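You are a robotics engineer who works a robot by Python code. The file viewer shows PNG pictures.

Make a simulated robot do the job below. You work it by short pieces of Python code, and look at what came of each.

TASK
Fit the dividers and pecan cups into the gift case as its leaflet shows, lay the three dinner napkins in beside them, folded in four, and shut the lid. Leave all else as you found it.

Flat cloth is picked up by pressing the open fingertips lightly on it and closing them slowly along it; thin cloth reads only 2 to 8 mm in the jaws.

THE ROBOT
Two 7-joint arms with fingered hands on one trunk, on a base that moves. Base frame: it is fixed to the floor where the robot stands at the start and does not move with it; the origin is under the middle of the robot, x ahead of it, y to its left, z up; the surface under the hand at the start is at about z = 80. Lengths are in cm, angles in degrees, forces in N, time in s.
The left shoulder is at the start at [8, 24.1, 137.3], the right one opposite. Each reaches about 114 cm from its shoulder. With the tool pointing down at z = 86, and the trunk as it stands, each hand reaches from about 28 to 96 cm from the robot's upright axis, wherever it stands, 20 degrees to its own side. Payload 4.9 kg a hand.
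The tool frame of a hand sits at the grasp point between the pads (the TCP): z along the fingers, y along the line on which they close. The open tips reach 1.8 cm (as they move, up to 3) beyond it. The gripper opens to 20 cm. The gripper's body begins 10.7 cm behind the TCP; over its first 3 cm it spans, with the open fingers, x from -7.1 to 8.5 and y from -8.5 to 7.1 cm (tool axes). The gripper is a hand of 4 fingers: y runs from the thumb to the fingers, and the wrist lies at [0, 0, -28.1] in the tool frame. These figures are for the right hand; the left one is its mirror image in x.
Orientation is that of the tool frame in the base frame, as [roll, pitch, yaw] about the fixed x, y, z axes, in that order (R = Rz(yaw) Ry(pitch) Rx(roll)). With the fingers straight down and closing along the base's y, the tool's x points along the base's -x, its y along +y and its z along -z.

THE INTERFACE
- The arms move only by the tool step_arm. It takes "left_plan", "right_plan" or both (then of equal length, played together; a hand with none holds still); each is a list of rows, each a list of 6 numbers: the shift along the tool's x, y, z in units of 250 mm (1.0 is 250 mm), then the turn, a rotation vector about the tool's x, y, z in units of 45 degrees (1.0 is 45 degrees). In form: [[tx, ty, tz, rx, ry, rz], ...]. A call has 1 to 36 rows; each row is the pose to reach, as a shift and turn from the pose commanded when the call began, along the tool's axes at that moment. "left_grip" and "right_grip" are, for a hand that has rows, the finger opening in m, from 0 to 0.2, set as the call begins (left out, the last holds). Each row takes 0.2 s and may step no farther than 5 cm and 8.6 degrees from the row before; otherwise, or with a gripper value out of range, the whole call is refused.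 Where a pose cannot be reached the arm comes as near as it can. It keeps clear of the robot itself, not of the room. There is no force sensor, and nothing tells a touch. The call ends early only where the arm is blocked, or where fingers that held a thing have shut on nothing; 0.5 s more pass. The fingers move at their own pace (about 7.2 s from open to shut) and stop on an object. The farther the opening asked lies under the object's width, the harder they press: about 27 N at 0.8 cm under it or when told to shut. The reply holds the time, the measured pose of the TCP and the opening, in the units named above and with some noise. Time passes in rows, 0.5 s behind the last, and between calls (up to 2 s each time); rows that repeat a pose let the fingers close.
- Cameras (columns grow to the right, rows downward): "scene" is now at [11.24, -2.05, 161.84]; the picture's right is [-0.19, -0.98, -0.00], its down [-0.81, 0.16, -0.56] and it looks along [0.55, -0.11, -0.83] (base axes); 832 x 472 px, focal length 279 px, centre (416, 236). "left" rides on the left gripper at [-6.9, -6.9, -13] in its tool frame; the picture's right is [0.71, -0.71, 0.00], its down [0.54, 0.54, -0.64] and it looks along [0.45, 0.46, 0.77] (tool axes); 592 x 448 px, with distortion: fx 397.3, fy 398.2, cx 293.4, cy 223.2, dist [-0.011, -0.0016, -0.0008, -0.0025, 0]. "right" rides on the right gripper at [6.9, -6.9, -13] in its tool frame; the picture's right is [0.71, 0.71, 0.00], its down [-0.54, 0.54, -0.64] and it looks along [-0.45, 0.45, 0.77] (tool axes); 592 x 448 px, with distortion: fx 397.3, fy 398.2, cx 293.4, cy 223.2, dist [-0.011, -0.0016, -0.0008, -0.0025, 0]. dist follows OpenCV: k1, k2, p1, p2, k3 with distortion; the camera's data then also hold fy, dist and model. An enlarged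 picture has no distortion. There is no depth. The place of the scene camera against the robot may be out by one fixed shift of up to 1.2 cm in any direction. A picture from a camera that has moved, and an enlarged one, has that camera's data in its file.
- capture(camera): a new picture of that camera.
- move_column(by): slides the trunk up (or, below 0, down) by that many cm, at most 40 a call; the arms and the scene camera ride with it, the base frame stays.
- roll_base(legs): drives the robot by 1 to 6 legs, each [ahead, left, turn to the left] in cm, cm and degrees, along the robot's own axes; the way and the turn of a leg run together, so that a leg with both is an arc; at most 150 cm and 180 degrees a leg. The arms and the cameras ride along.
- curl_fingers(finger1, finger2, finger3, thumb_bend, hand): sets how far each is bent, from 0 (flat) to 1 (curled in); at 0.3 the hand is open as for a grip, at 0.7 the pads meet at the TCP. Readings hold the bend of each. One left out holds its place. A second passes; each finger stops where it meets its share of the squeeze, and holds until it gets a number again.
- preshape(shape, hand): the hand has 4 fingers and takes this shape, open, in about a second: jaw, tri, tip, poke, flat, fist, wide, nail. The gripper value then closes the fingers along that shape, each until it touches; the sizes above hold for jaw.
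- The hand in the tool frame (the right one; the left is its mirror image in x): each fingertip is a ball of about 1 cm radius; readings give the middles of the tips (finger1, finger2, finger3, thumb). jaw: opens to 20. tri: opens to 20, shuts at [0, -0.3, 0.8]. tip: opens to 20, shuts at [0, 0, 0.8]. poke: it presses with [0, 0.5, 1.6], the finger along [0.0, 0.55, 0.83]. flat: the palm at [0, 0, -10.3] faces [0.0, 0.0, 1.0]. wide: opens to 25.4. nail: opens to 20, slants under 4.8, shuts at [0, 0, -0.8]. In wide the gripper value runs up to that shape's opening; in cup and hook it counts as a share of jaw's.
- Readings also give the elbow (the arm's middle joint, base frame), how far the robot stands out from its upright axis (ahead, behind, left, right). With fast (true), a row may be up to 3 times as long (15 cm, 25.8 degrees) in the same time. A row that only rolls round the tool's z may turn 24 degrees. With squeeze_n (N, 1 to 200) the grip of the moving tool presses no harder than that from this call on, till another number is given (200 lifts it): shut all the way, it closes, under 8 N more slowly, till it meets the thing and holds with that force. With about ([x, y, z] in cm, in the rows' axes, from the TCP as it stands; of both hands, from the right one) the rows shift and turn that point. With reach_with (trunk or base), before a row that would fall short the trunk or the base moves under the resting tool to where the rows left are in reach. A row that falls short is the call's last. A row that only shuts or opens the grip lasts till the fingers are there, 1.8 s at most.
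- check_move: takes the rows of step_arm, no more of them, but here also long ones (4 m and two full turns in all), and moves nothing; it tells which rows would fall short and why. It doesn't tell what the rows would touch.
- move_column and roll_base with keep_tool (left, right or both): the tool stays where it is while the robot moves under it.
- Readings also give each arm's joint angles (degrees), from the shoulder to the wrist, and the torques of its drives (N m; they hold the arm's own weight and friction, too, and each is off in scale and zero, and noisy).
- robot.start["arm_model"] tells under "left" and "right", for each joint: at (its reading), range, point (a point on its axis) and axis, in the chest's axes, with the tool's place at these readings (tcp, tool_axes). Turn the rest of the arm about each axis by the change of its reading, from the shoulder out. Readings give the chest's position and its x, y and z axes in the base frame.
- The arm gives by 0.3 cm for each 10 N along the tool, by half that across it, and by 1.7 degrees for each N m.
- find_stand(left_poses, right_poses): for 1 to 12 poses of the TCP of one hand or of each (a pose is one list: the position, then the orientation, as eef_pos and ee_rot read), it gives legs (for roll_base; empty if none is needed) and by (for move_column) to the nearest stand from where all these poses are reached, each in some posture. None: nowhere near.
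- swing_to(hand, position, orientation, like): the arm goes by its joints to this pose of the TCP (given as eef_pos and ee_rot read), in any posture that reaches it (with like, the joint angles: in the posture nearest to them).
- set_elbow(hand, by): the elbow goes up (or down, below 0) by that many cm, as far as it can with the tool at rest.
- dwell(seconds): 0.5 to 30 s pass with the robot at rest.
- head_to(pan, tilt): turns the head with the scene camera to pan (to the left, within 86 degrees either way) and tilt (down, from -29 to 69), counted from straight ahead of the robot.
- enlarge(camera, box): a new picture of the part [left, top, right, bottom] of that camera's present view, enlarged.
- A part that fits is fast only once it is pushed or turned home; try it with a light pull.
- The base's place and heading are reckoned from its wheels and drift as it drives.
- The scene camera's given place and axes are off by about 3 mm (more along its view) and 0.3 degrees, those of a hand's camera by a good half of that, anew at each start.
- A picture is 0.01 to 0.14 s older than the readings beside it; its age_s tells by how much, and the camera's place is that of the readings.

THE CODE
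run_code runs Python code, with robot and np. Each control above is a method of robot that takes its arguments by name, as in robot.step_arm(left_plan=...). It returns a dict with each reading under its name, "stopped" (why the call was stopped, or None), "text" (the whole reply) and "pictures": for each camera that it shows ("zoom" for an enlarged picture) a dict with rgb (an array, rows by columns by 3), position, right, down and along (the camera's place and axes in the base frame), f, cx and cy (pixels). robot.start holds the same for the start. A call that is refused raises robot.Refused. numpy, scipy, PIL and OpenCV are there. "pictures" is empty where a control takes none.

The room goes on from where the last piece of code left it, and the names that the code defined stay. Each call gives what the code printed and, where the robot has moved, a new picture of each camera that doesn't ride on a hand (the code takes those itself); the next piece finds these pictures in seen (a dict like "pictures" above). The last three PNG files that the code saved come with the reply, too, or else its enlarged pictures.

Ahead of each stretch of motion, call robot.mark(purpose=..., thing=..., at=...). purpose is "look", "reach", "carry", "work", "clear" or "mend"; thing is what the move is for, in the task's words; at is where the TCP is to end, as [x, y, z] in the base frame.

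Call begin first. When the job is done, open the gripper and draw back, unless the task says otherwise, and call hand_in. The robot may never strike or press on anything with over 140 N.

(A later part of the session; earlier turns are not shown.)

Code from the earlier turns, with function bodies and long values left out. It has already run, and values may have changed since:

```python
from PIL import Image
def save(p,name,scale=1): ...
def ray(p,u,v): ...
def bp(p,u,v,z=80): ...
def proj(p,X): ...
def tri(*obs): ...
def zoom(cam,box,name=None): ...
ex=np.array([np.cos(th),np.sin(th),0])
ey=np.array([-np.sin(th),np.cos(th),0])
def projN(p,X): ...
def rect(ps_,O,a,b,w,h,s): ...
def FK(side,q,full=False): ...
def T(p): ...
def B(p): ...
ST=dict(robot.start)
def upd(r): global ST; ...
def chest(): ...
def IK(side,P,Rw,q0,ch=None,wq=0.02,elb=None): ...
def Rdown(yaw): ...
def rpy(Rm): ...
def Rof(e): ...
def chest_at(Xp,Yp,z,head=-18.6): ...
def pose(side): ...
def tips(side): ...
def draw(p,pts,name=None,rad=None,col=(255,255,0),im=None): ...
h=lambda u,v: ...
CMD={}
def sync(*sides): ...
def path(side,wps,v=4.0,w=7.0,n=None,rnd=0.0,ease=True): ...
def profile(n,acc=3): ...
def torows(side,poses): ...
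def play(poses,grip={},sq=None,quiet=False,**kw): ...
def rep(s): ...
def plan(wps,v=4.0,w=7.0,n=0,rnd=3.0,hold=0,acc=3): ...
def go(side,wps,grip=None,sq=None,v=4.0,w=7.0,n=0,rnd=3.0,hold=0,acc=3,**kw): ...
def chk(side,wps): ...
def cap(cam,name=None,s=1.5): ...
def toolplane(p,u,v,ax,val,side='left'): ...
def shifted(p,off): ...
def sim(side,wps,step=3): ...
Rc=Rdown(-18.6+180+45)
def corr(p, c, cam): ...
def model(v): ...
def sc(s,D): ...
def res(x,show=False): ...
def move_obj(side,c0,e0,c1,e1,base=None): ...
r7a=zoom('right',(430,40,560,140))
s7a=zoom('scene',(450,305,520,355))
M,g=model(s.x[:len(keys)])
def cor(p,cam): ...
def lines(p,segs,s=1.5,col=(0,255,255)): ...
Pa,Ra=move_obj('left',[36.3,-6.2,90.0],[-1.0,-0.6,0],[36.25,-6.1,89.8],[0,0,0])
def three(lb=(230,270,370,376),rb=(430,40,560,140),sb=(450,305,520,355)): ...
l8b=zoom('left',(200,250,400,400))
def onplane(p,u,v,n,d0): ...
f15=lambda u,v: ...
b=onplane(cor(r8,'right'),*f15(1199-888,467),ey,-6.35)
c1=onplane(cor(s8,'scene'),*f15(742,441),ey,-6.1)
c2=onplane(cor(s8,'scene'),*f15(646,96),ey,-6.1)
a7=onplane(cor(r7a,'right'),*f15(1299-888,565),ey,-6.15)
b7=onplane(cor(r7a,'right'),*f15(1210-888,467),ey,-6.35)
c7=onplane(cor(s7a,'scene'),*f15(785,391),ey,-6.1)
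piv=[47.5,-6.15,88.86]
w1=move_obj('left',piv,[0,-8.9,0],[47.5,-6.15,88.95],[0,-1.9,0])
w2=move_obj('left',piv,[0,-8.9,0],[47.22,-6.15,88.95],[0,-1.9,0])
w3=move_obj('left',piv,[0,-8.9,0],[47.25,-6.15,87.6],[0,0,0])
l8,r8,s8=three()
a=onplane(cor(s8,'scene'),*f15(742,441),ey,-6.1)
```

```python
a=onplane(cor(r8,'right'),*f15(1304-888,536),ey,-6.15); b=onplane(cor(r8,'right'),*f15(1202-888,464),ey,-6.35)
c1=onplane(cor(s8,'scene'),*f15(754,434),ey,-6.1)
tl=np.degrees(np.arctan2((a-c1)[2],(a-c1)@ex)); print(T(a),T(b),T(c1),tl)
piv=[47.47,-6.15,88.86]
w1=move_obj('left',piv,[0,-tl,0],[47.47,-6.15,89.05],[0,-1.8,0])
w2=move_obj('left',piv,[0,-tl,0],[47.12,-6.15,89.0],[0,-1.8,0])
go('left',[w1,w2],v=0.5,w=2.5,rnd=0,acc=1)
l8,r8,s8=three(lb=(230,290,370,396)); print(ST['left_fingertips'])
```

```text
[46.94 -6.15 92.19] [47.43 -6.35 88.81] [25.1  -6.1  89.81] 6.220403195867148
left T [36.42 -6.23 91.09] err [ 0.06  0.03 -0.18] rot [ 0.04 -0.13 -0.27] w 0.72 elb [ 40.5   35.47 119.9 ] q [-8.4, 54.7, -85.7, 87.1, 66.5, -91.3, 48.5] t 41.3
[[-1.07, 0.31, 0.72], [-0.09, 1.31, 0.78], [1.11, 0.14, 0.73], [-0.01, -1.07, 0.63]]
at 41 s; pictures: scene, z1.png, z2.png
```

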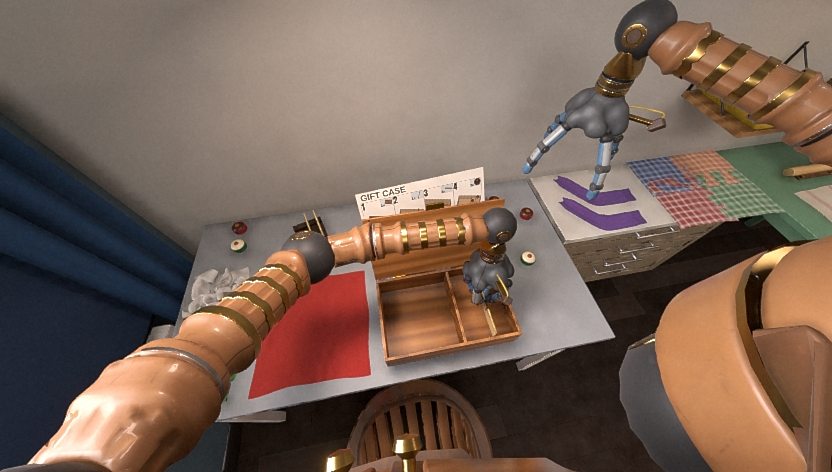

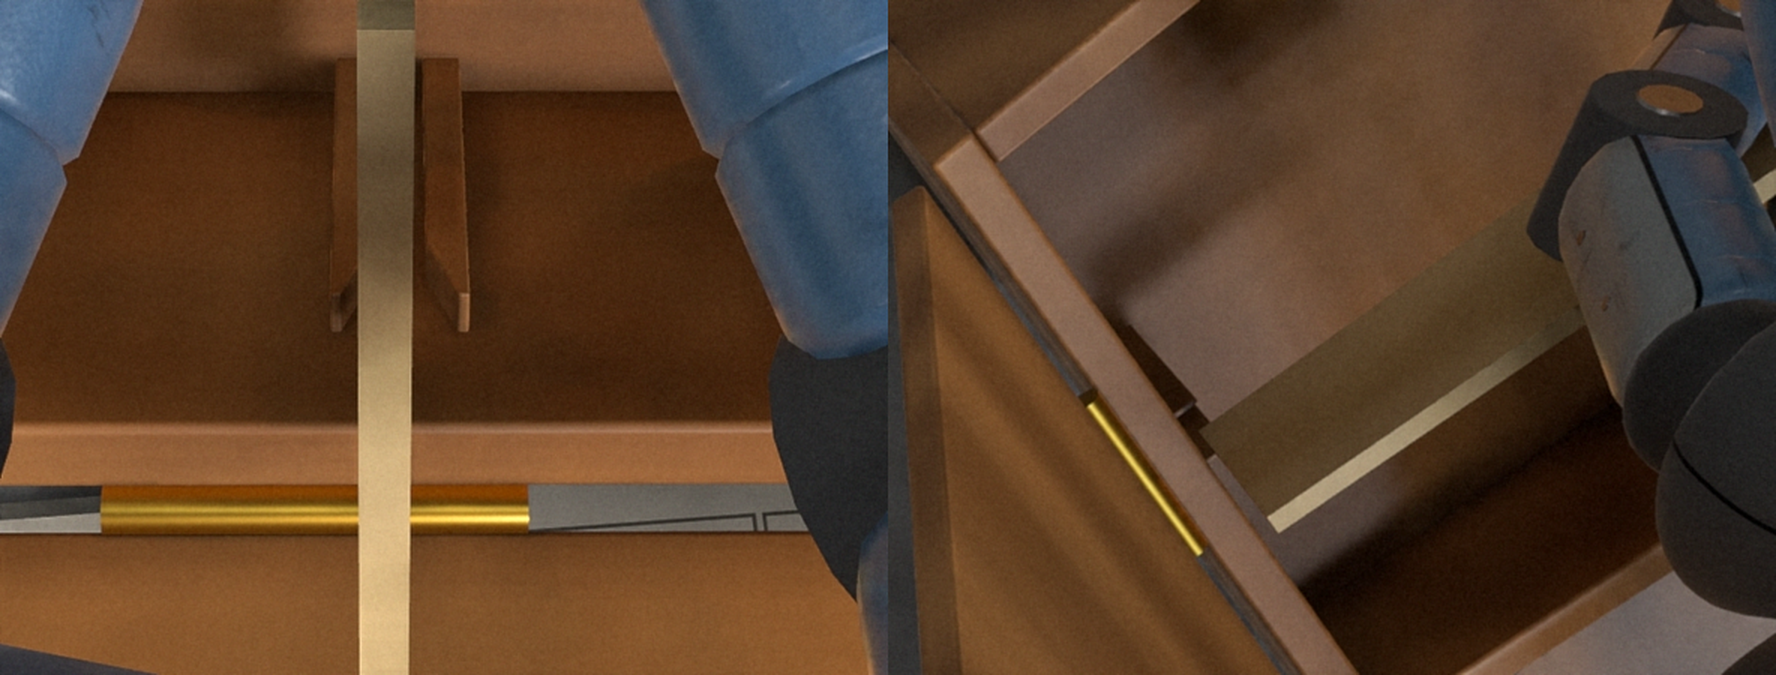

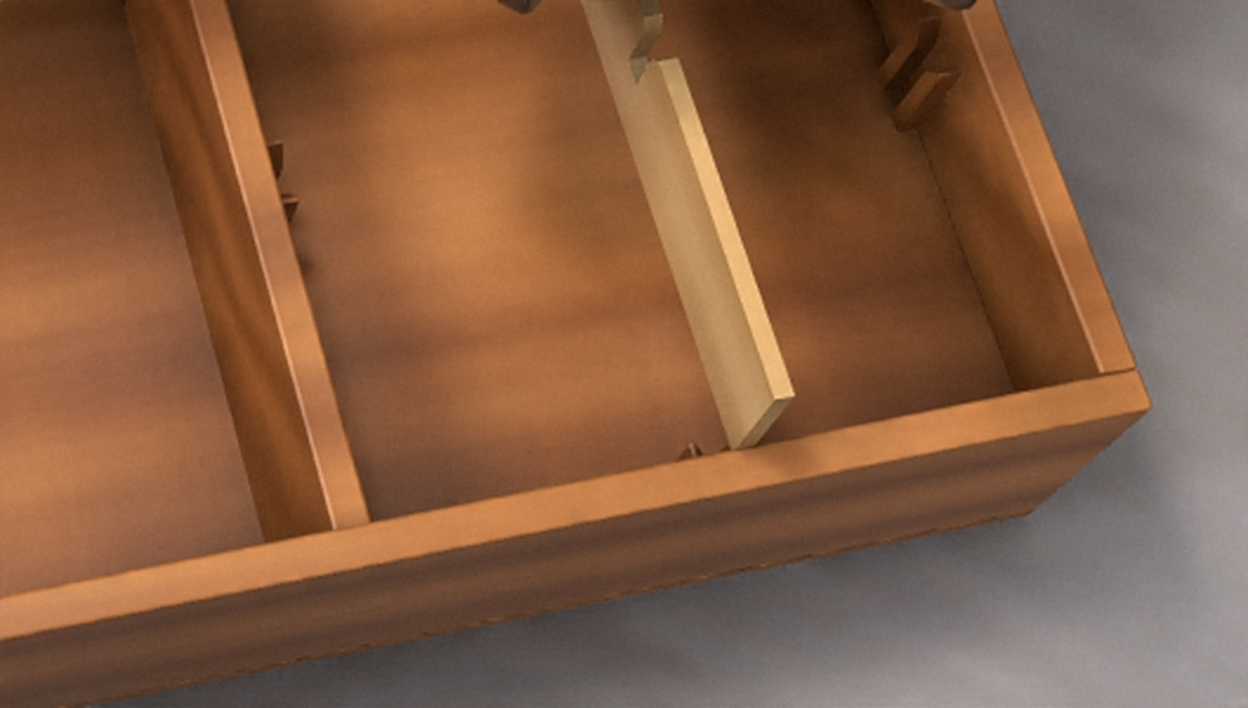

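```python
a=onplane(cor(r8,'right'),*f15(1274-888,524),ey,-6.2)
c1=onplane(cor(s8,'scene'),*f15(783,398),ey,-6.15)
tl=np.degrees(np.arctan2((a-c1)[2],(a-c1)@ex)); print(T(a),T(c1),tl)
robot.mark(purpose='carry',thing='long divider',at=list(B([36.4,-6.1,86.4])))
P0,R0=CMD['left']; zt=(a[2]+c1[2])/2
go('left',[(P0+B([0.15,0.08,-0.8]),R0),(P0+B([0.17,0.08,88.6-zt]),R0)],v=0.7,rnd=0,acc=1)
l8,r8,s8=three(lb=(230,290,370,396)); print(ST['left_fingertips'])
```

```text
[47.22 -6.2  91.46] [25.23 -6.15 92.1 ] -1.6599378280491586
left T [36.46 -6.13 87.93] err [-0.07  0.04 -0.16] rot [ 0.04  0.15 -0.2 ] w 0.72 elb [ 39.58  35.37 118.7 ] q [-8.8, 52.8, -86.4, 84.0, 65.0, -89.1, 46.3] t 43.0
[[-1.07, 0.31, 0.72], [-0.08, 1.41, 0.66], [1.11, 0.14, 0.73], [-0.01, -1.07, 0.63]]
at 43 s; pictures: scene, z1.png, z2.png
```

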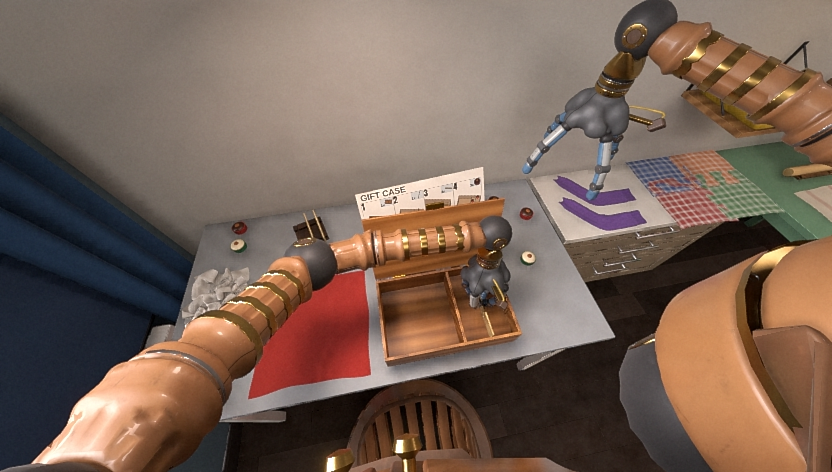

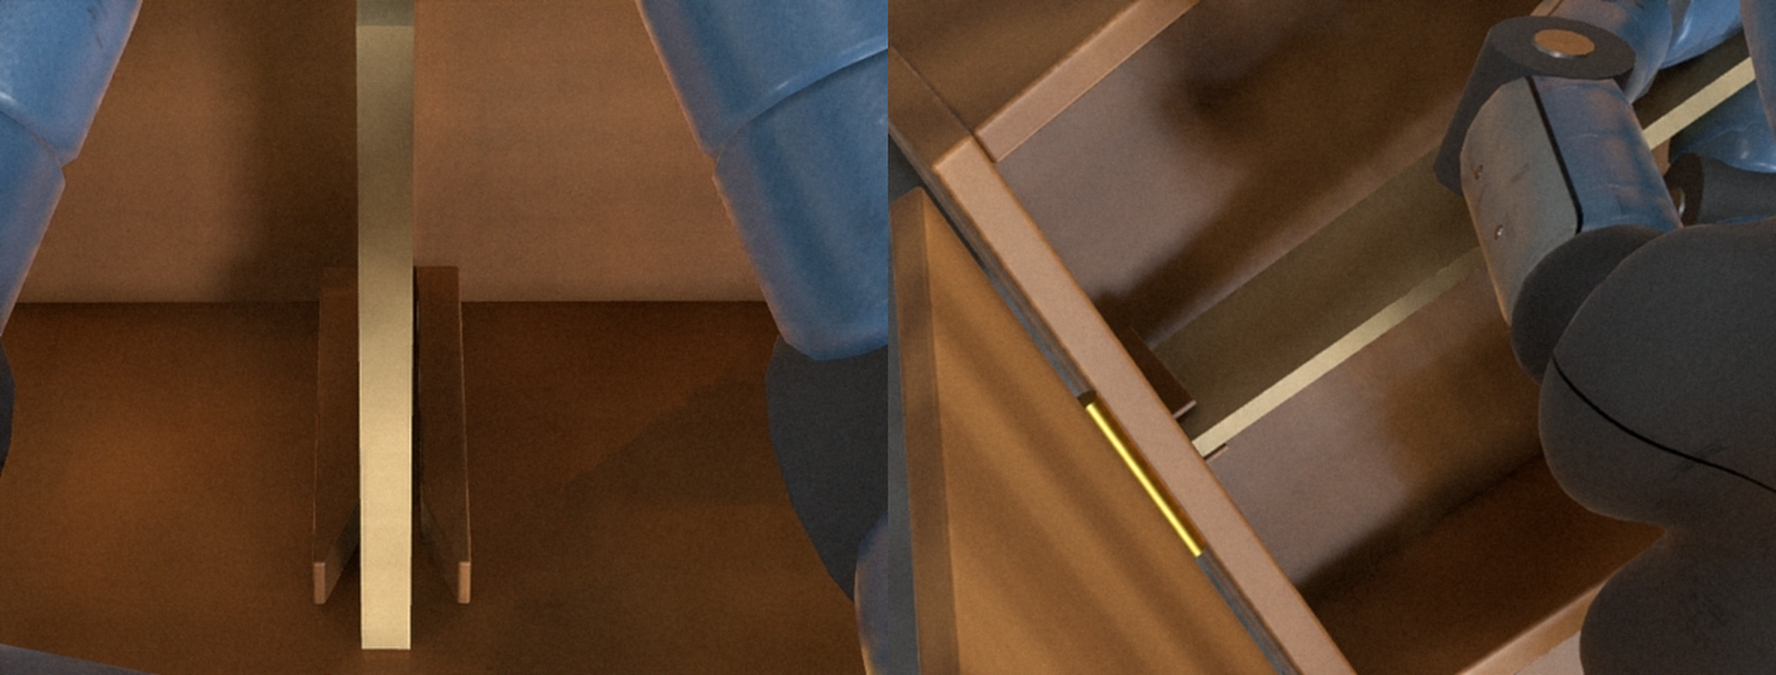

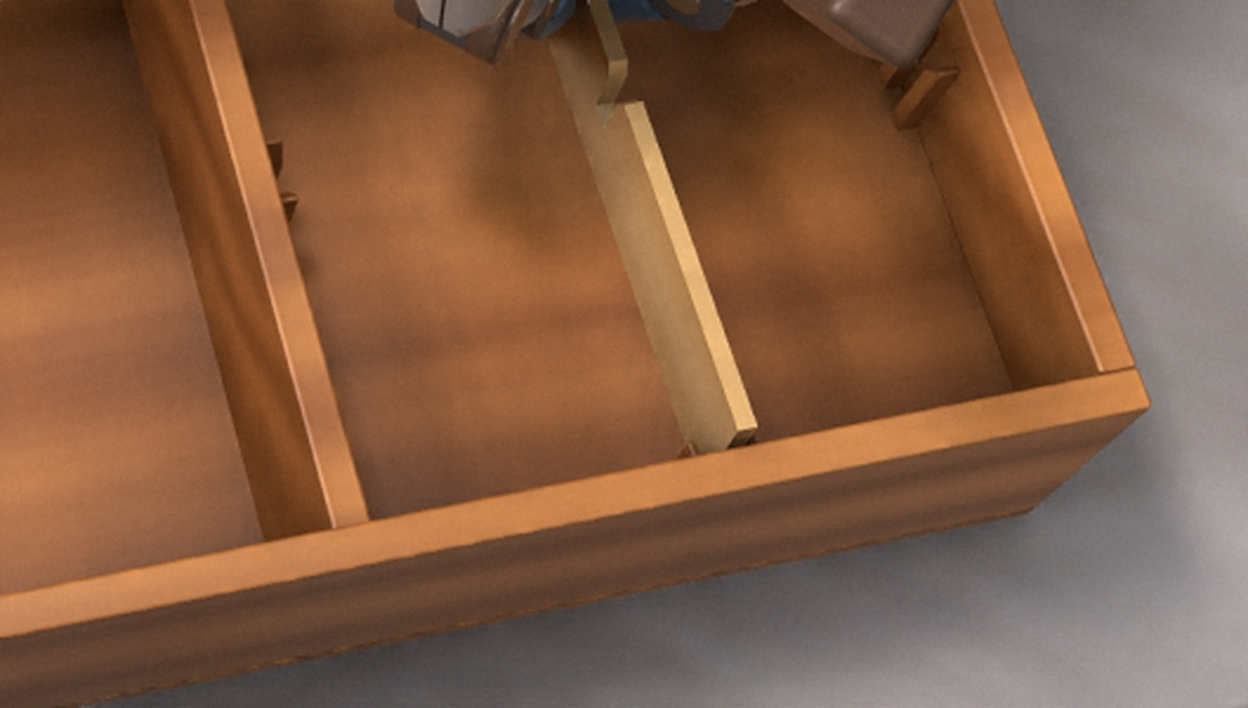

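```python
robot.mark(purpose='work',thing='long divider',at=list(B([36.5,-6.1,86.4])))
P0,R0=CMD['left']
go('left',[(P0+[0,0,-1.8],R0)],v=0.5,rnd=0,acc=1)
l8,r8,s8=three(lb=(230,290,370,396)); print(ST['left_fingertips'],ST['left_joint torques'])
```

```text
left T [36.44 -6.14 86.77] err [-0.09  0.04  0.48] rot [-0.03 -0.06 -0.27] w 0.75 elb [ 39.21  35.25 118.2 ] q [-9.0, 52.1, -86.6, 82.7, 64.2, -88.2, 45.4] t 44.5
[[-1.07, 0.31, 0.72], [-0.07, 1.4, 0.71], [0.96, 0.0, 0.7], [0.02, -0.94, 0.68]] [-1.12, 20.96, 5.49, 1.77, -0.08, 0.33, 0.0]
at 44 s; pictures: scene, z1.png, z2.png
```

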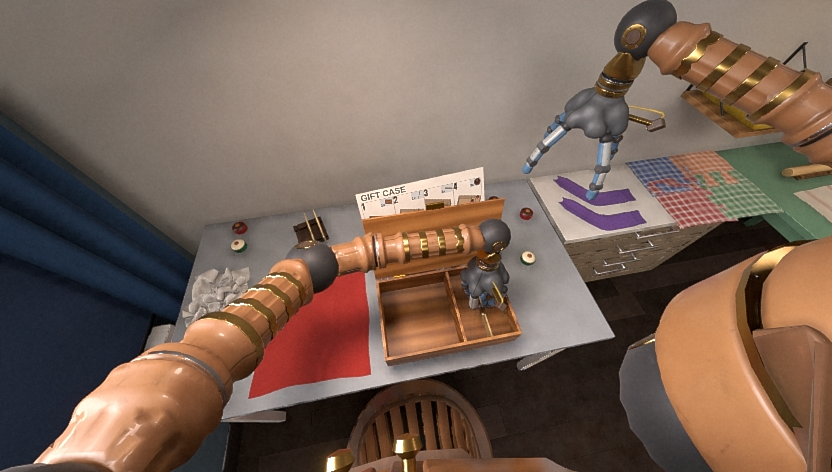

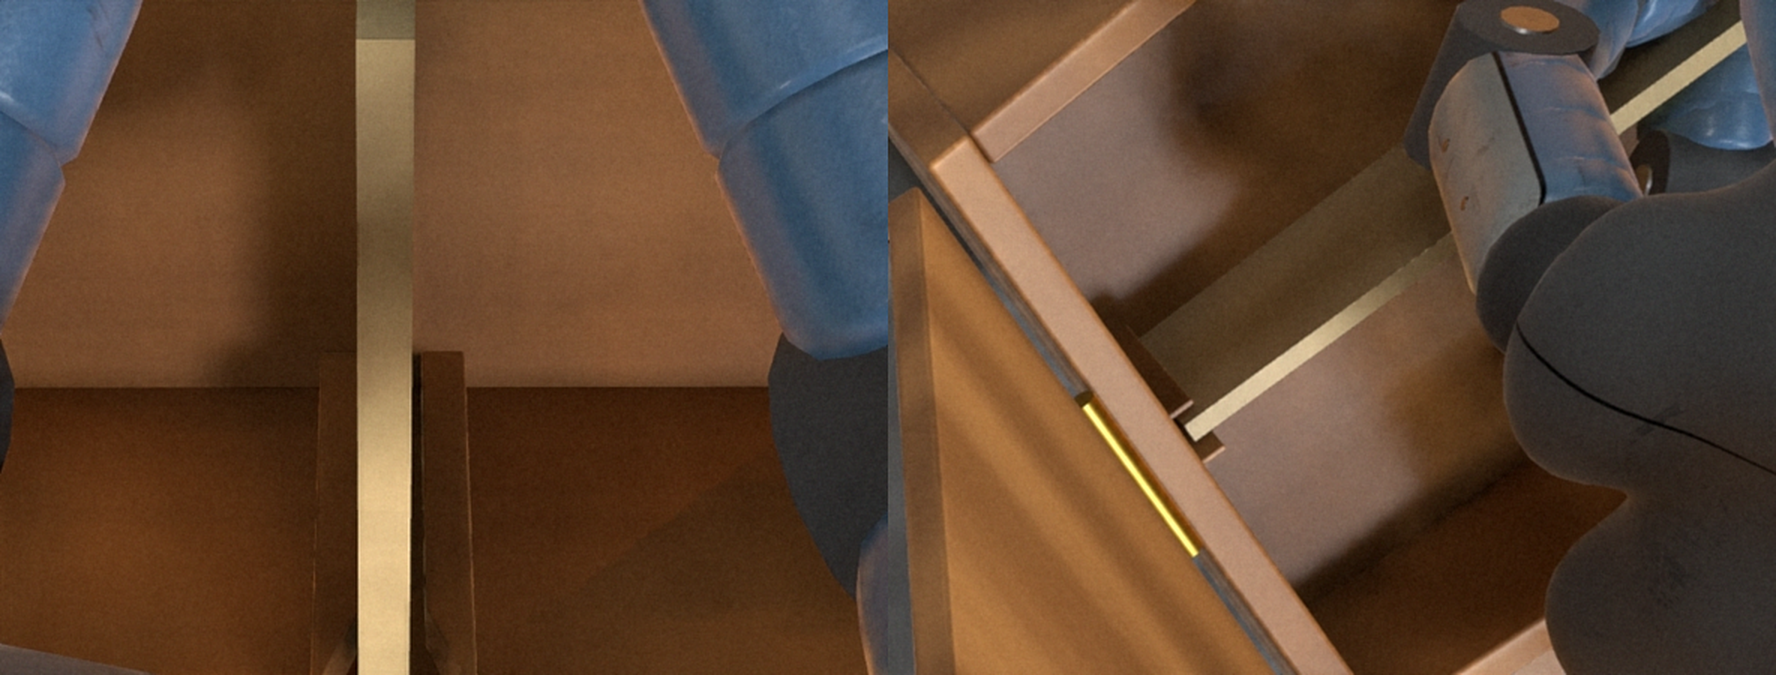

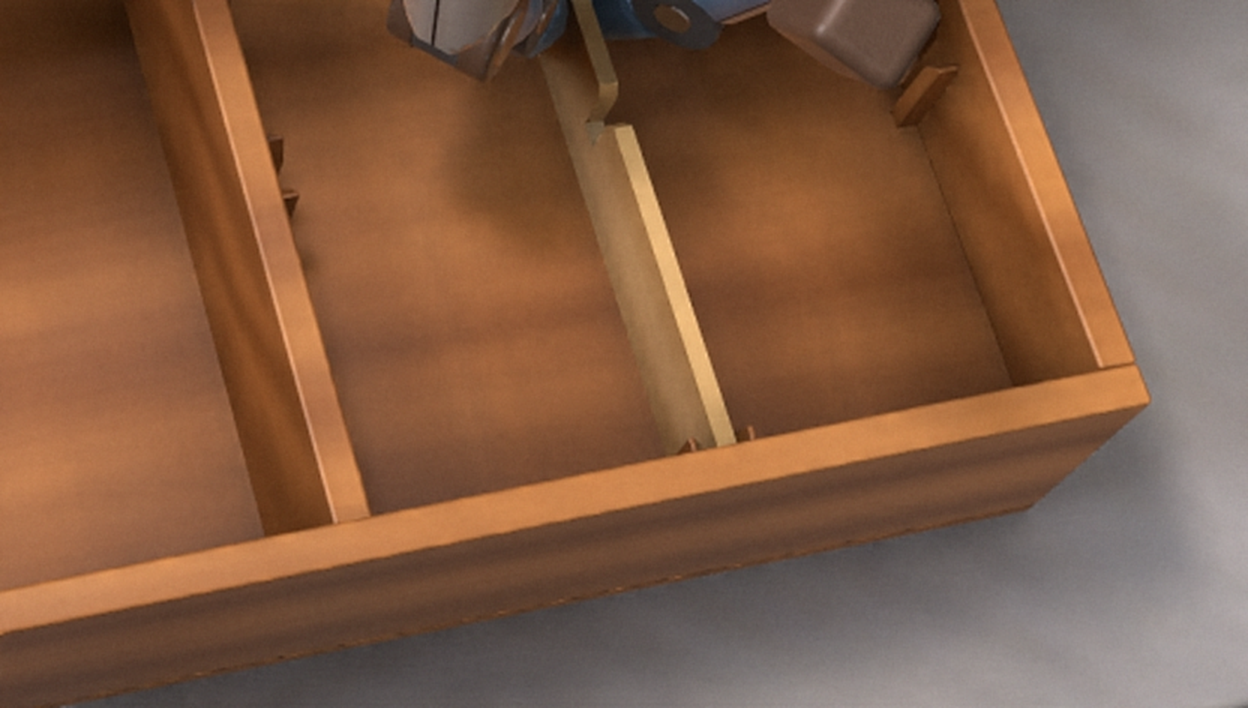

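```python
Ph,Rh=CMD['left']
go('left',[(Ph+[0,0,1.15],Rh)],v=0.5,rnd=0,acc=1)
l9,r9,s9=three(lb=(230,290,370,396)); print(ST['left_fingertips'],ST['left_joint torques'])
```

```text
left T [36.45 -6.11 87.3 ] err [-0.08  0.06 -0.14] rot [ 0.04  0.01 -0.29] w 0.72 elb [ 39.49  35.34 118.6 ] q [-8.8, 52.8, -87.0, 83.5, 64.9, -88.4, 46.0] t 45.6
[[-1.11, 0.29, 0.75], [-0.07, 1.4, 0.71], [0.96, 0.0, 0.7], [0.02, -0.94, 0.68]] [-1.2, 27.2, 11.58, 5.19, 1.32, -0.33, -0.12]
at 46 s; pictures: scene, z1.png, z2.png
```

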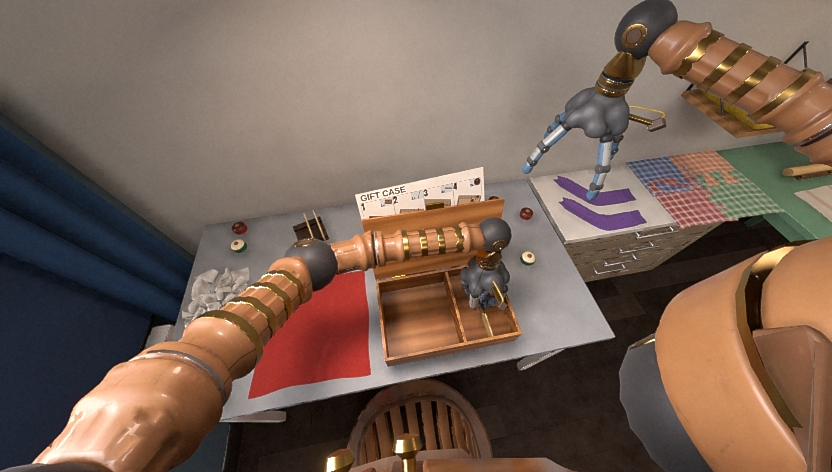

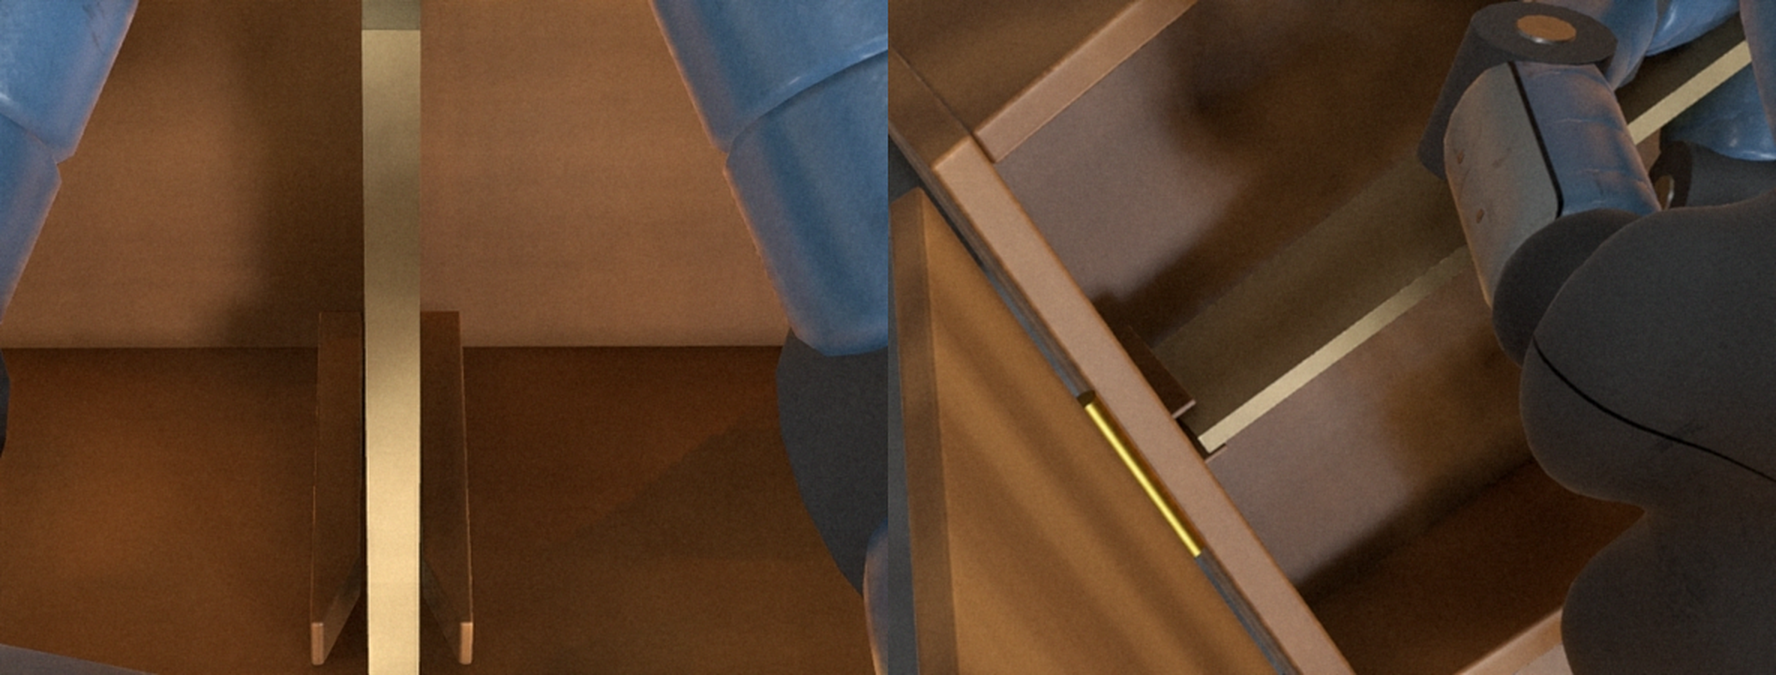

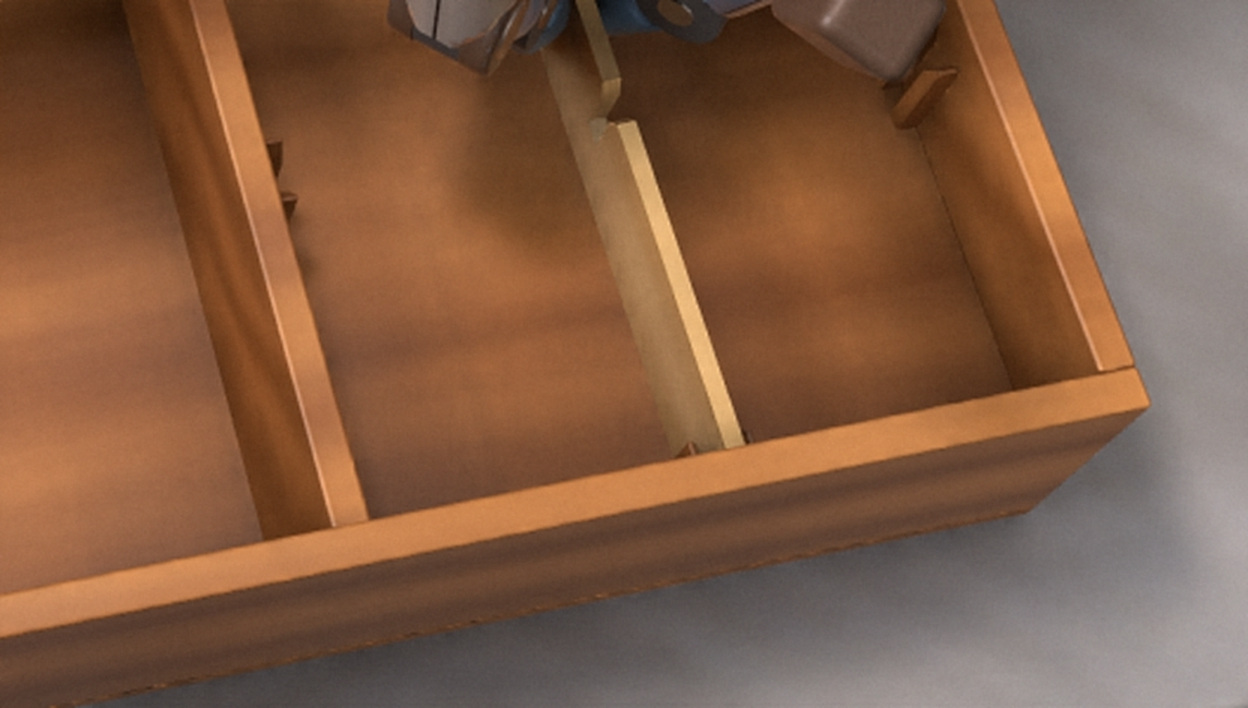

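```python
print('pressed far top',T(onplane(cor(r8,'right'),*f15(1190-888,433),ey,-6.15)),'bottom',T(onplane(cor(r8,'right'),*f15(1143-888,333),ey,-6.35)),T(onplane(cor(r8,'right'),*f15(1400-888,148),ey,-6.35)))
print('guide foot',T(onplane(cor(r8,'right'),*f15(1128-888,326),ey,-6.1-0.62)))
print('pressed near top',T(onplane(cor(s8,'scene'),*f15(727,445),ey,-6.1)),T(onplane(cor(s8,'scene'),*f15(624,125),ey,-6.1)),'bottom',T(onplane(cor(s8,'scene'),*f15(668,452),ey,-5.9)),T(onplane(cor(s8,'scene'),*f15(541,62),ey,-5.9)))
print('floor line left cam',T(onplane(cor(l8,'left'),*f15(600,387),ex,g['cx']+g['L']/2)))
Image.fromarray(np.clip(r8['rgb'][150:330,120:360]*2.0,0,255).astype(np.uint8)).resize((1200,900),Image.LANCZOS).save('z1.png')
```

```text
pressed far top [47.21 -6.15 87.48] bottom [46.72 -6.35 83.88] [41.6  -6.35 84.13]
guide foot [46.86 -6.72 83.95]
pressed near top [25.38 -6.1  87.72] [31.97 -6.1  87.91] bottom [26.19 -5.9  84.23] [34.76 -5.9  84.12]
floor line left cam [47.42 -4.15 84.05]
at 46 s; pictures: z1.png
```

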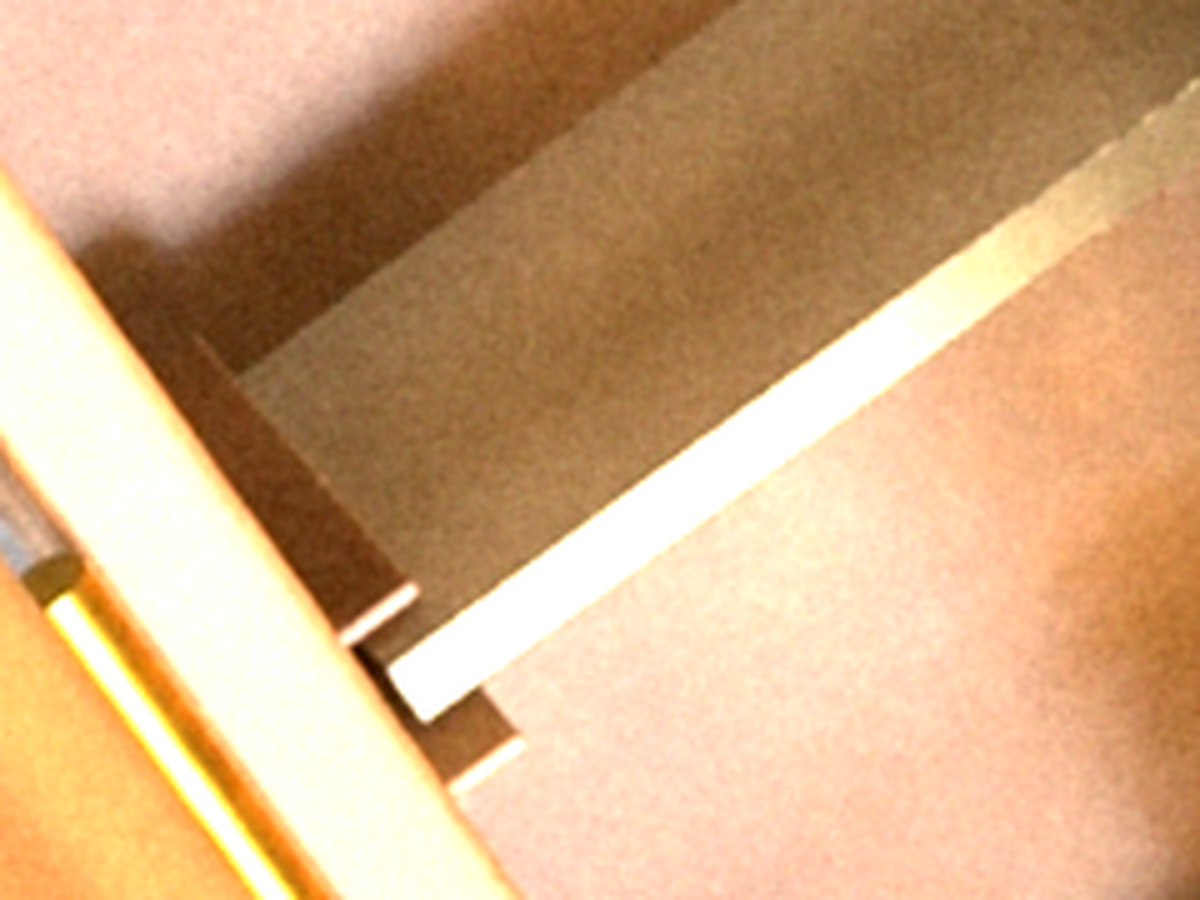

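```python
go('left',[(Ph+[0,0,-0.5],Rh)],v=0.5,rnd=0,acc=1,hold=2); print(ST['left_fingertips'],ST['left_joint torques']); zp=pose('left')[0][2]
go('left',[(np.array([Ph[0],Ph[1],zp+0.55]),Rh)],v=0.5,rnd=0,acc=1); print(ST['left_joint torques'])
l9,r9,s9=three(lb=(230,290,370,396))
```

```text
left T [36.49 -6.18 86.58] err [-0.05 -0.    0.79] rot [-0.1   0.15 -0.39] w 0.75 elb [ 39.24  35.15 118.3 ] q [-9.2, 52.3, -86.8, 82.2, 64.6, -87.7, 45.1] t 47.1
[[-1.11, 0.19, 0.76], [-0.12, 1.23, 0.63], [1.0, -0.15, 0.75], [0.0, -1.08, 0.73]] [-2.42, 18.8, 4.04, -0.49, -0.58, 0.8, -0.05]
left T [36.47 -6.13 87.02] err [-0.06  0.05 -0.11] rot [ 0.11 -0.06 -0.29] w 0.75 elb [ 39.3   35.28 118.3 ] q [-8.9, 52.3, -86.7, 83.3, 64.4, -88.5, 45.8] t 48.3
[-1.43, 26.06, 10.37, 5.93, 1.93, -0.38, 0.0]
at 48 s; pictures: scene, z1.png, z2.png
```

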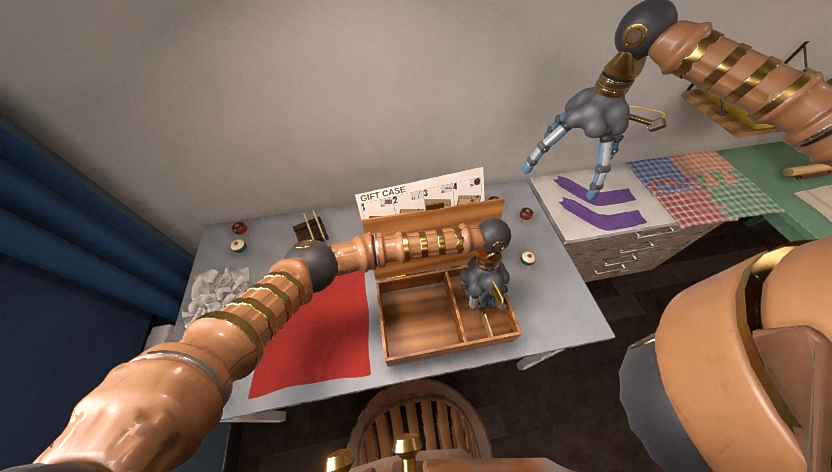

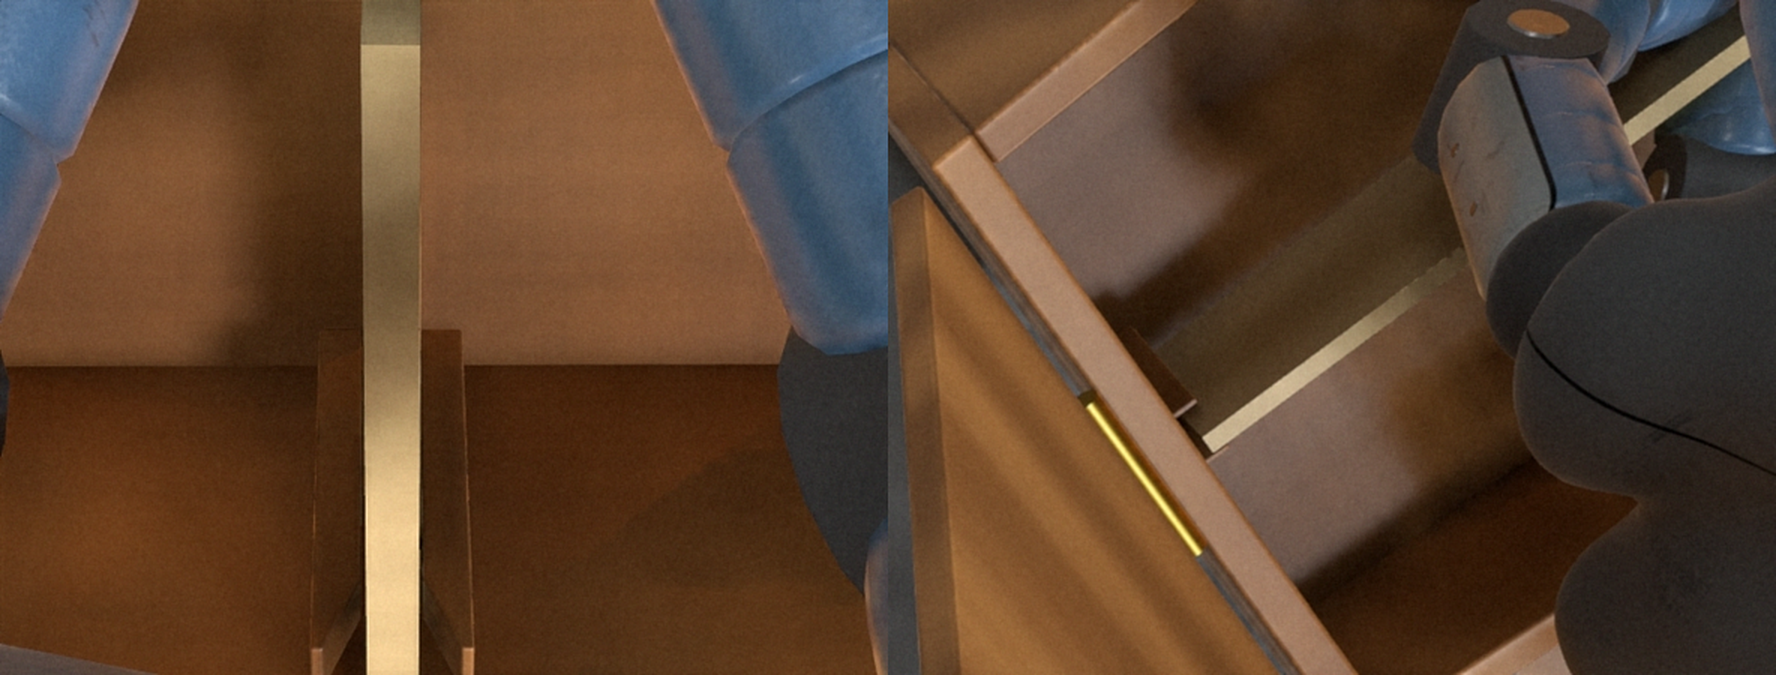

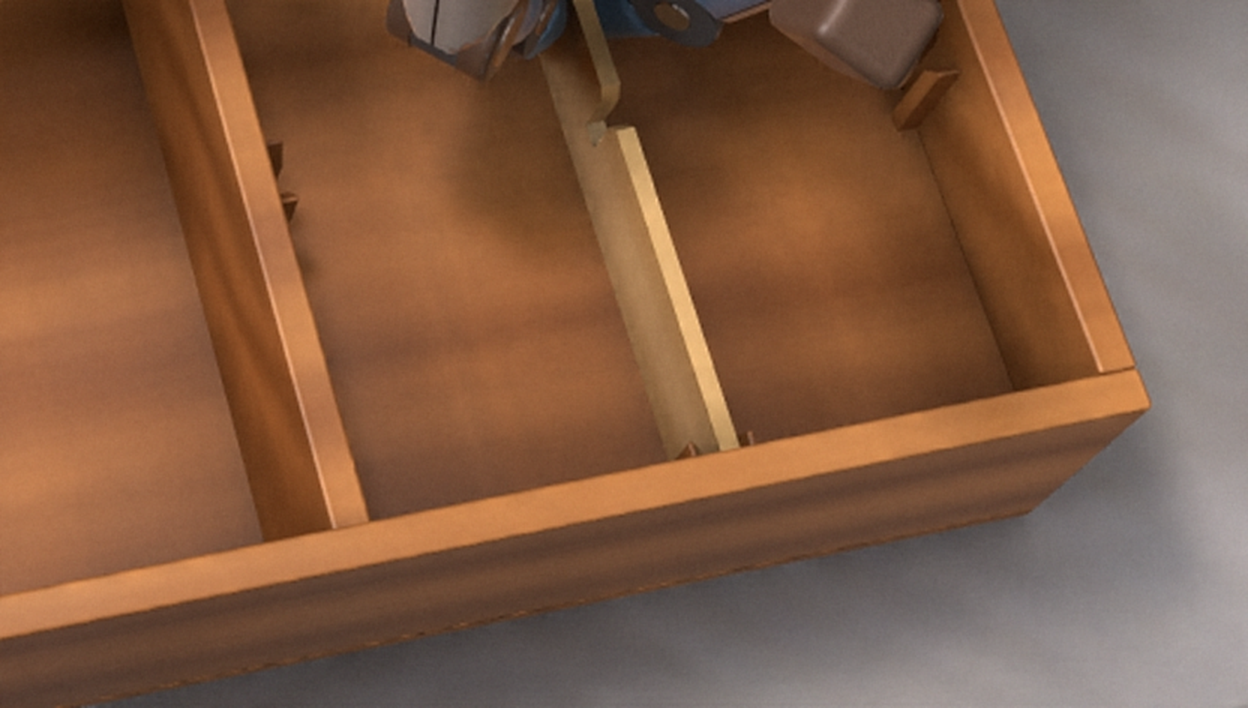

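```python
go('left',[(np.array([Ph[0],Ph[1],zp-0.1]),Rh)],v=0.5,rnd=0,acc=1)
robot.mark(purpose='clear',thing='long divider',at=list(B([35.5,-6,97])))
go('left',[(CMD['left'][0],None)],grip=3.0,n=1)
dirR=np.array([np.cos(np.radians(-1.85)),np.sin(np.radians(-1.85)),0])
G2=B([77.8,48.0,83.7])-2.2*dirR
Rg=Rdown(-1.85+225)
robot.mark(purpose='reach',thing='first short divider',at=list(G2))
go('left',[(B([36,-6,95]),Rh),(B([35.5,10,99]),Rc),(B([37,37,99]),Rc),(B([62,46,97]),Rg),(G2+[0,0,8],Rg),(G2+[0,0,5],Rg)],v=4,rnd=2.0)
pl10=cap('left','l.png'); zc10=zoom('scene',(430,255,540,355),'z1.png')
```

```text
left T [36.46 -6.16 86.65] err [-0.07  0.01  0.17] rot [-0.03  0.08 -0.29] w 0.75 elb [ 39.21  35.25 118.2 ] q [-9.1, 52.1, -86.6, 82.6, 64.3, -88.2, 45.3] t 49.2
left T [36.46 -6.15 86.37] err [-0.08  0.02 -0.11] rot [ 0.11  0.08 -0.2 ] w 3.0 elb [ 39.11  35.21 118.1 ] q [-9.1, 52.0, -86.7, 82.4, 64.2, -88.0, 45.3] t 50.6
left T [75.68 47.31 88.6 ] err [-0.01 -0.06 -0.1 ] rot [-0.08  0.27 -0.35] w 3.0 elb [ 39.97  66.21 128.2 ] q [36.6, 67.8, -96.3, 67.4, 71.5, -76.1, 5.0] t 56.7
at 57 s; pictures: scene, l.png, z1.png
```

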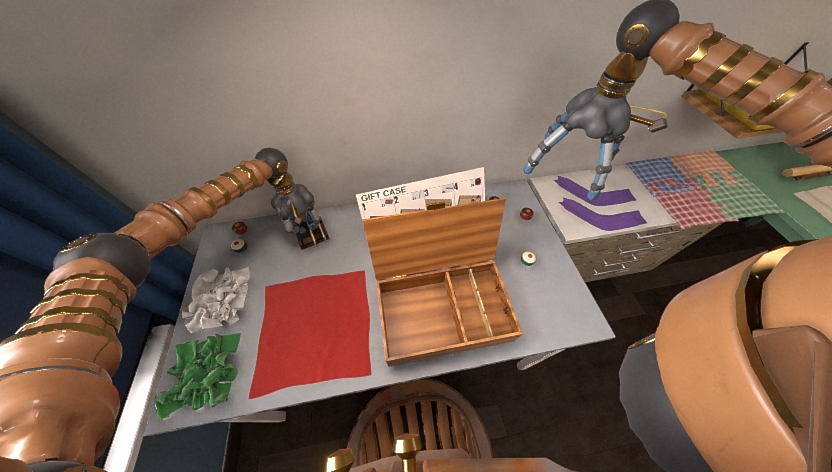

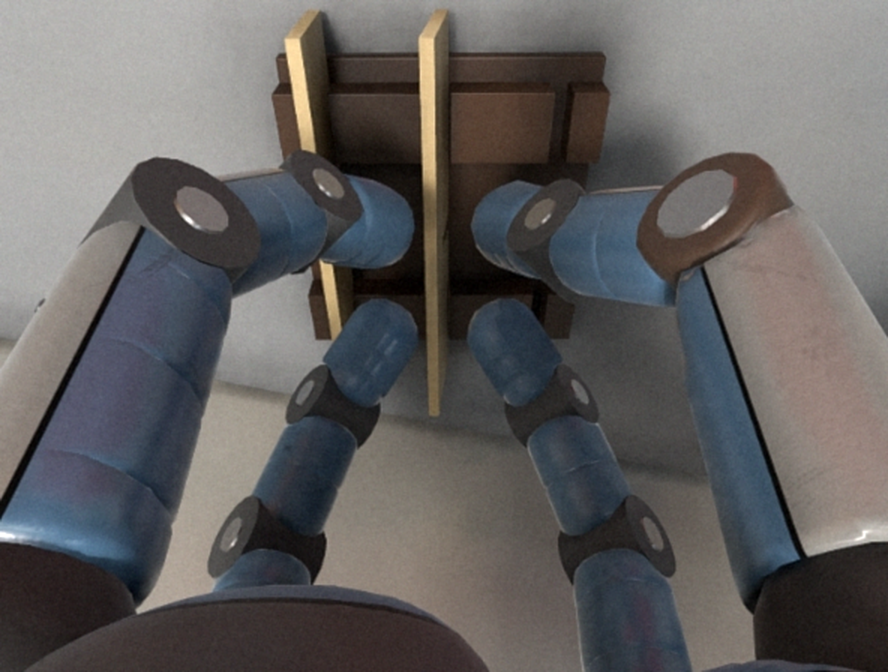

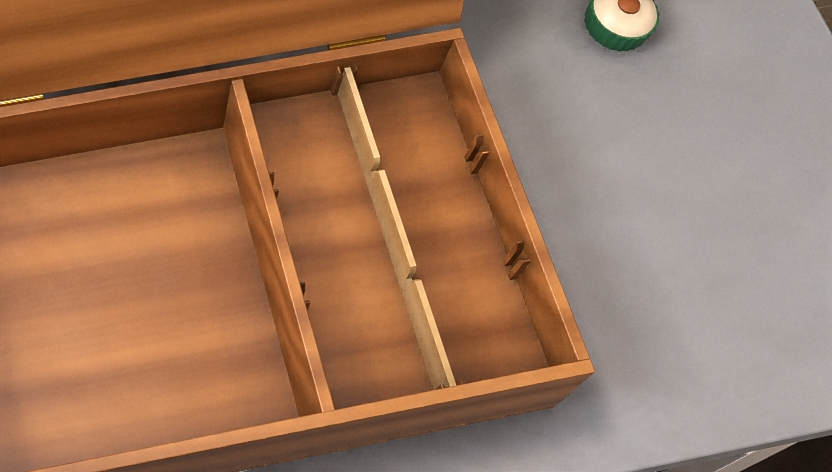

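```python
q=cor(pl10,'left')
a=bp(q,*f15(429,39),83.85); b=bp(q,*f15(434,415),83.85); print(T(a),T(b),np.linalg.norm(a-b),np.degrees(np.arctan2(*(b-a)[1::-1])))
hd=np.degrees(np.arctan2(*(b-a)[1::-1])); dirR=(b-a)/np.linalg.norm(b-a)
G2=(a+b)/2-2.2*dirR; G2[2]=83.8; G2+=B([0,0.05,0]); Rg=Rdown(hd+225+0.3)
print(T(G2))
go('left',[(G2+[0,0,3],Rg),(G2,Rg)],v=2.0,rnd=0.5,acc=2)
go('left',[(CMD['left'][0],None)],grip=0,sq=25,n=3)
print(ST['left_fingertips'])
pl11=cap('left','l.png')
```

```text
[70.55 45.47 83.85] [84.96 49.74 83.85] 15.03590254951419 -2.0803123198931868
[75.65 47.03 83.8 ]
left T [75.69 46.99 83.73] err [ 0.04 -0.05 -0.07] rot [-0.04  0.14 -0.42] w 2.97 elb [ 40.13  64.15 126.1 ] q [34.2, 65.0, -97.7, 61.8, 70.7, -72.0, 3.0] t 58.1
left T [75.64 47.   83.67] err [-0.01 -0.03 -0.13] rot [-0.04  0.14 -0.42] w 0.81 elb [ 40.1   64.25 126.  ] q [34.3, 65.0, -97.7, 61.8, 70.7, -72.0, 3.0] t 59.8
[[-1.23, 0.21, 0.74], [-0.12, 1.15, 0.75], [0.98, -0.12, 0.6], [-0.01, -1.04, 0.62]]
at 60 s; pictures: scene, l.png
```

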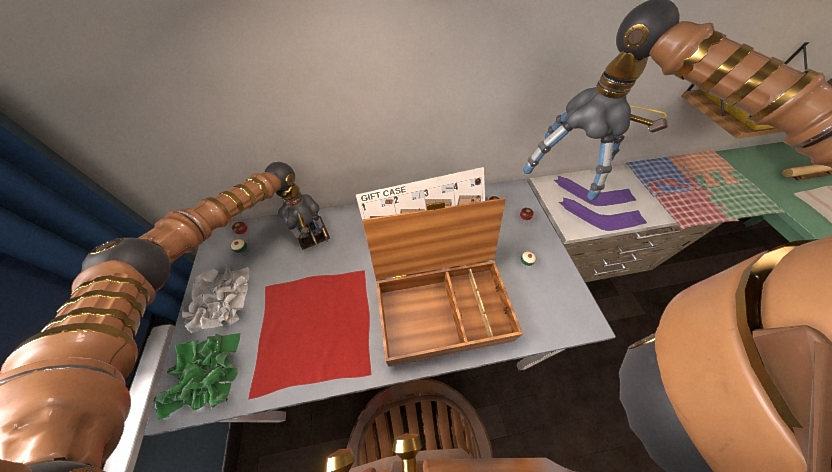

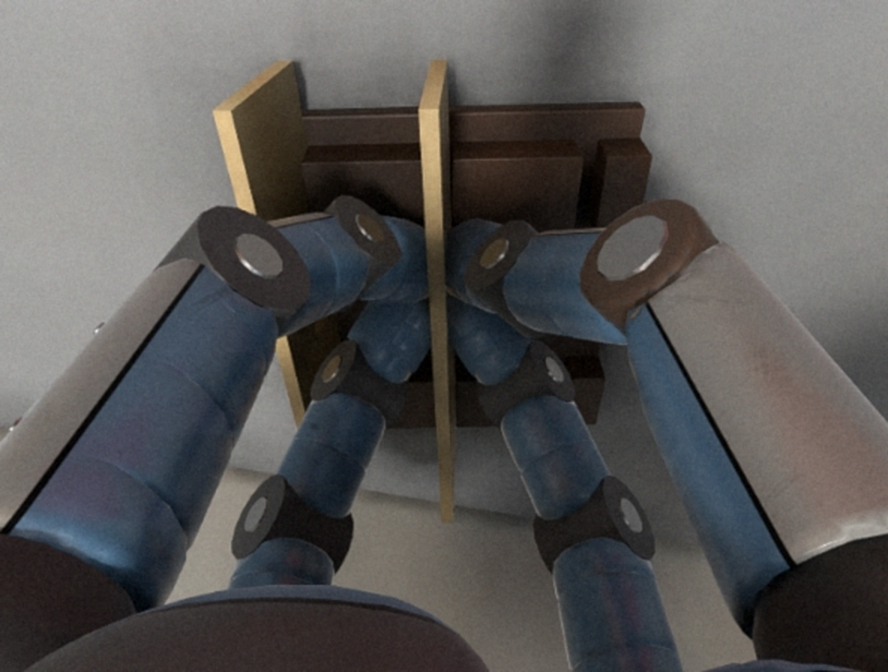

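```python
robot.mark(purpose='carry',thing='first short divider',at=list(B([40,-3.9,87.3])))
Rs=Rdown(116.4-2.0)
P0,R0=CMD['left']
Rmid=Rdown(190)
wp=[(P0+[0,0,9],R0),(B([55,45,99]),Rmid),(B([37,36,99]),Rdown(160)),(B([37.5,8,98]),Rs),(B([39.9,-3.9,96]),Rs),(B([39.9,-3.9,93.5]),Rs)]
go('left',wp,v=3.6,rnd=2.0,acc=4)
pl12=cap('left','l.png'); r12=zoom('right',(430,0,592,140),'z1.png'); s12=zoom('scene',(440,255,530,335),'z2.png')
```

```text
left T [39.76 -3.94 93.34] err [-0.14 -0.04 -0.16] rot [-0.07  0.07 -0.1 ] w 0.75 elb [ 45.62  36.88 128.7 ] q [-5.6, 68.9, -100.6, 95.9, 67.5, -82.2, -32.7] t 66.6
at 67 s; pictures: scene, l.png, z1.png, z2.png
```

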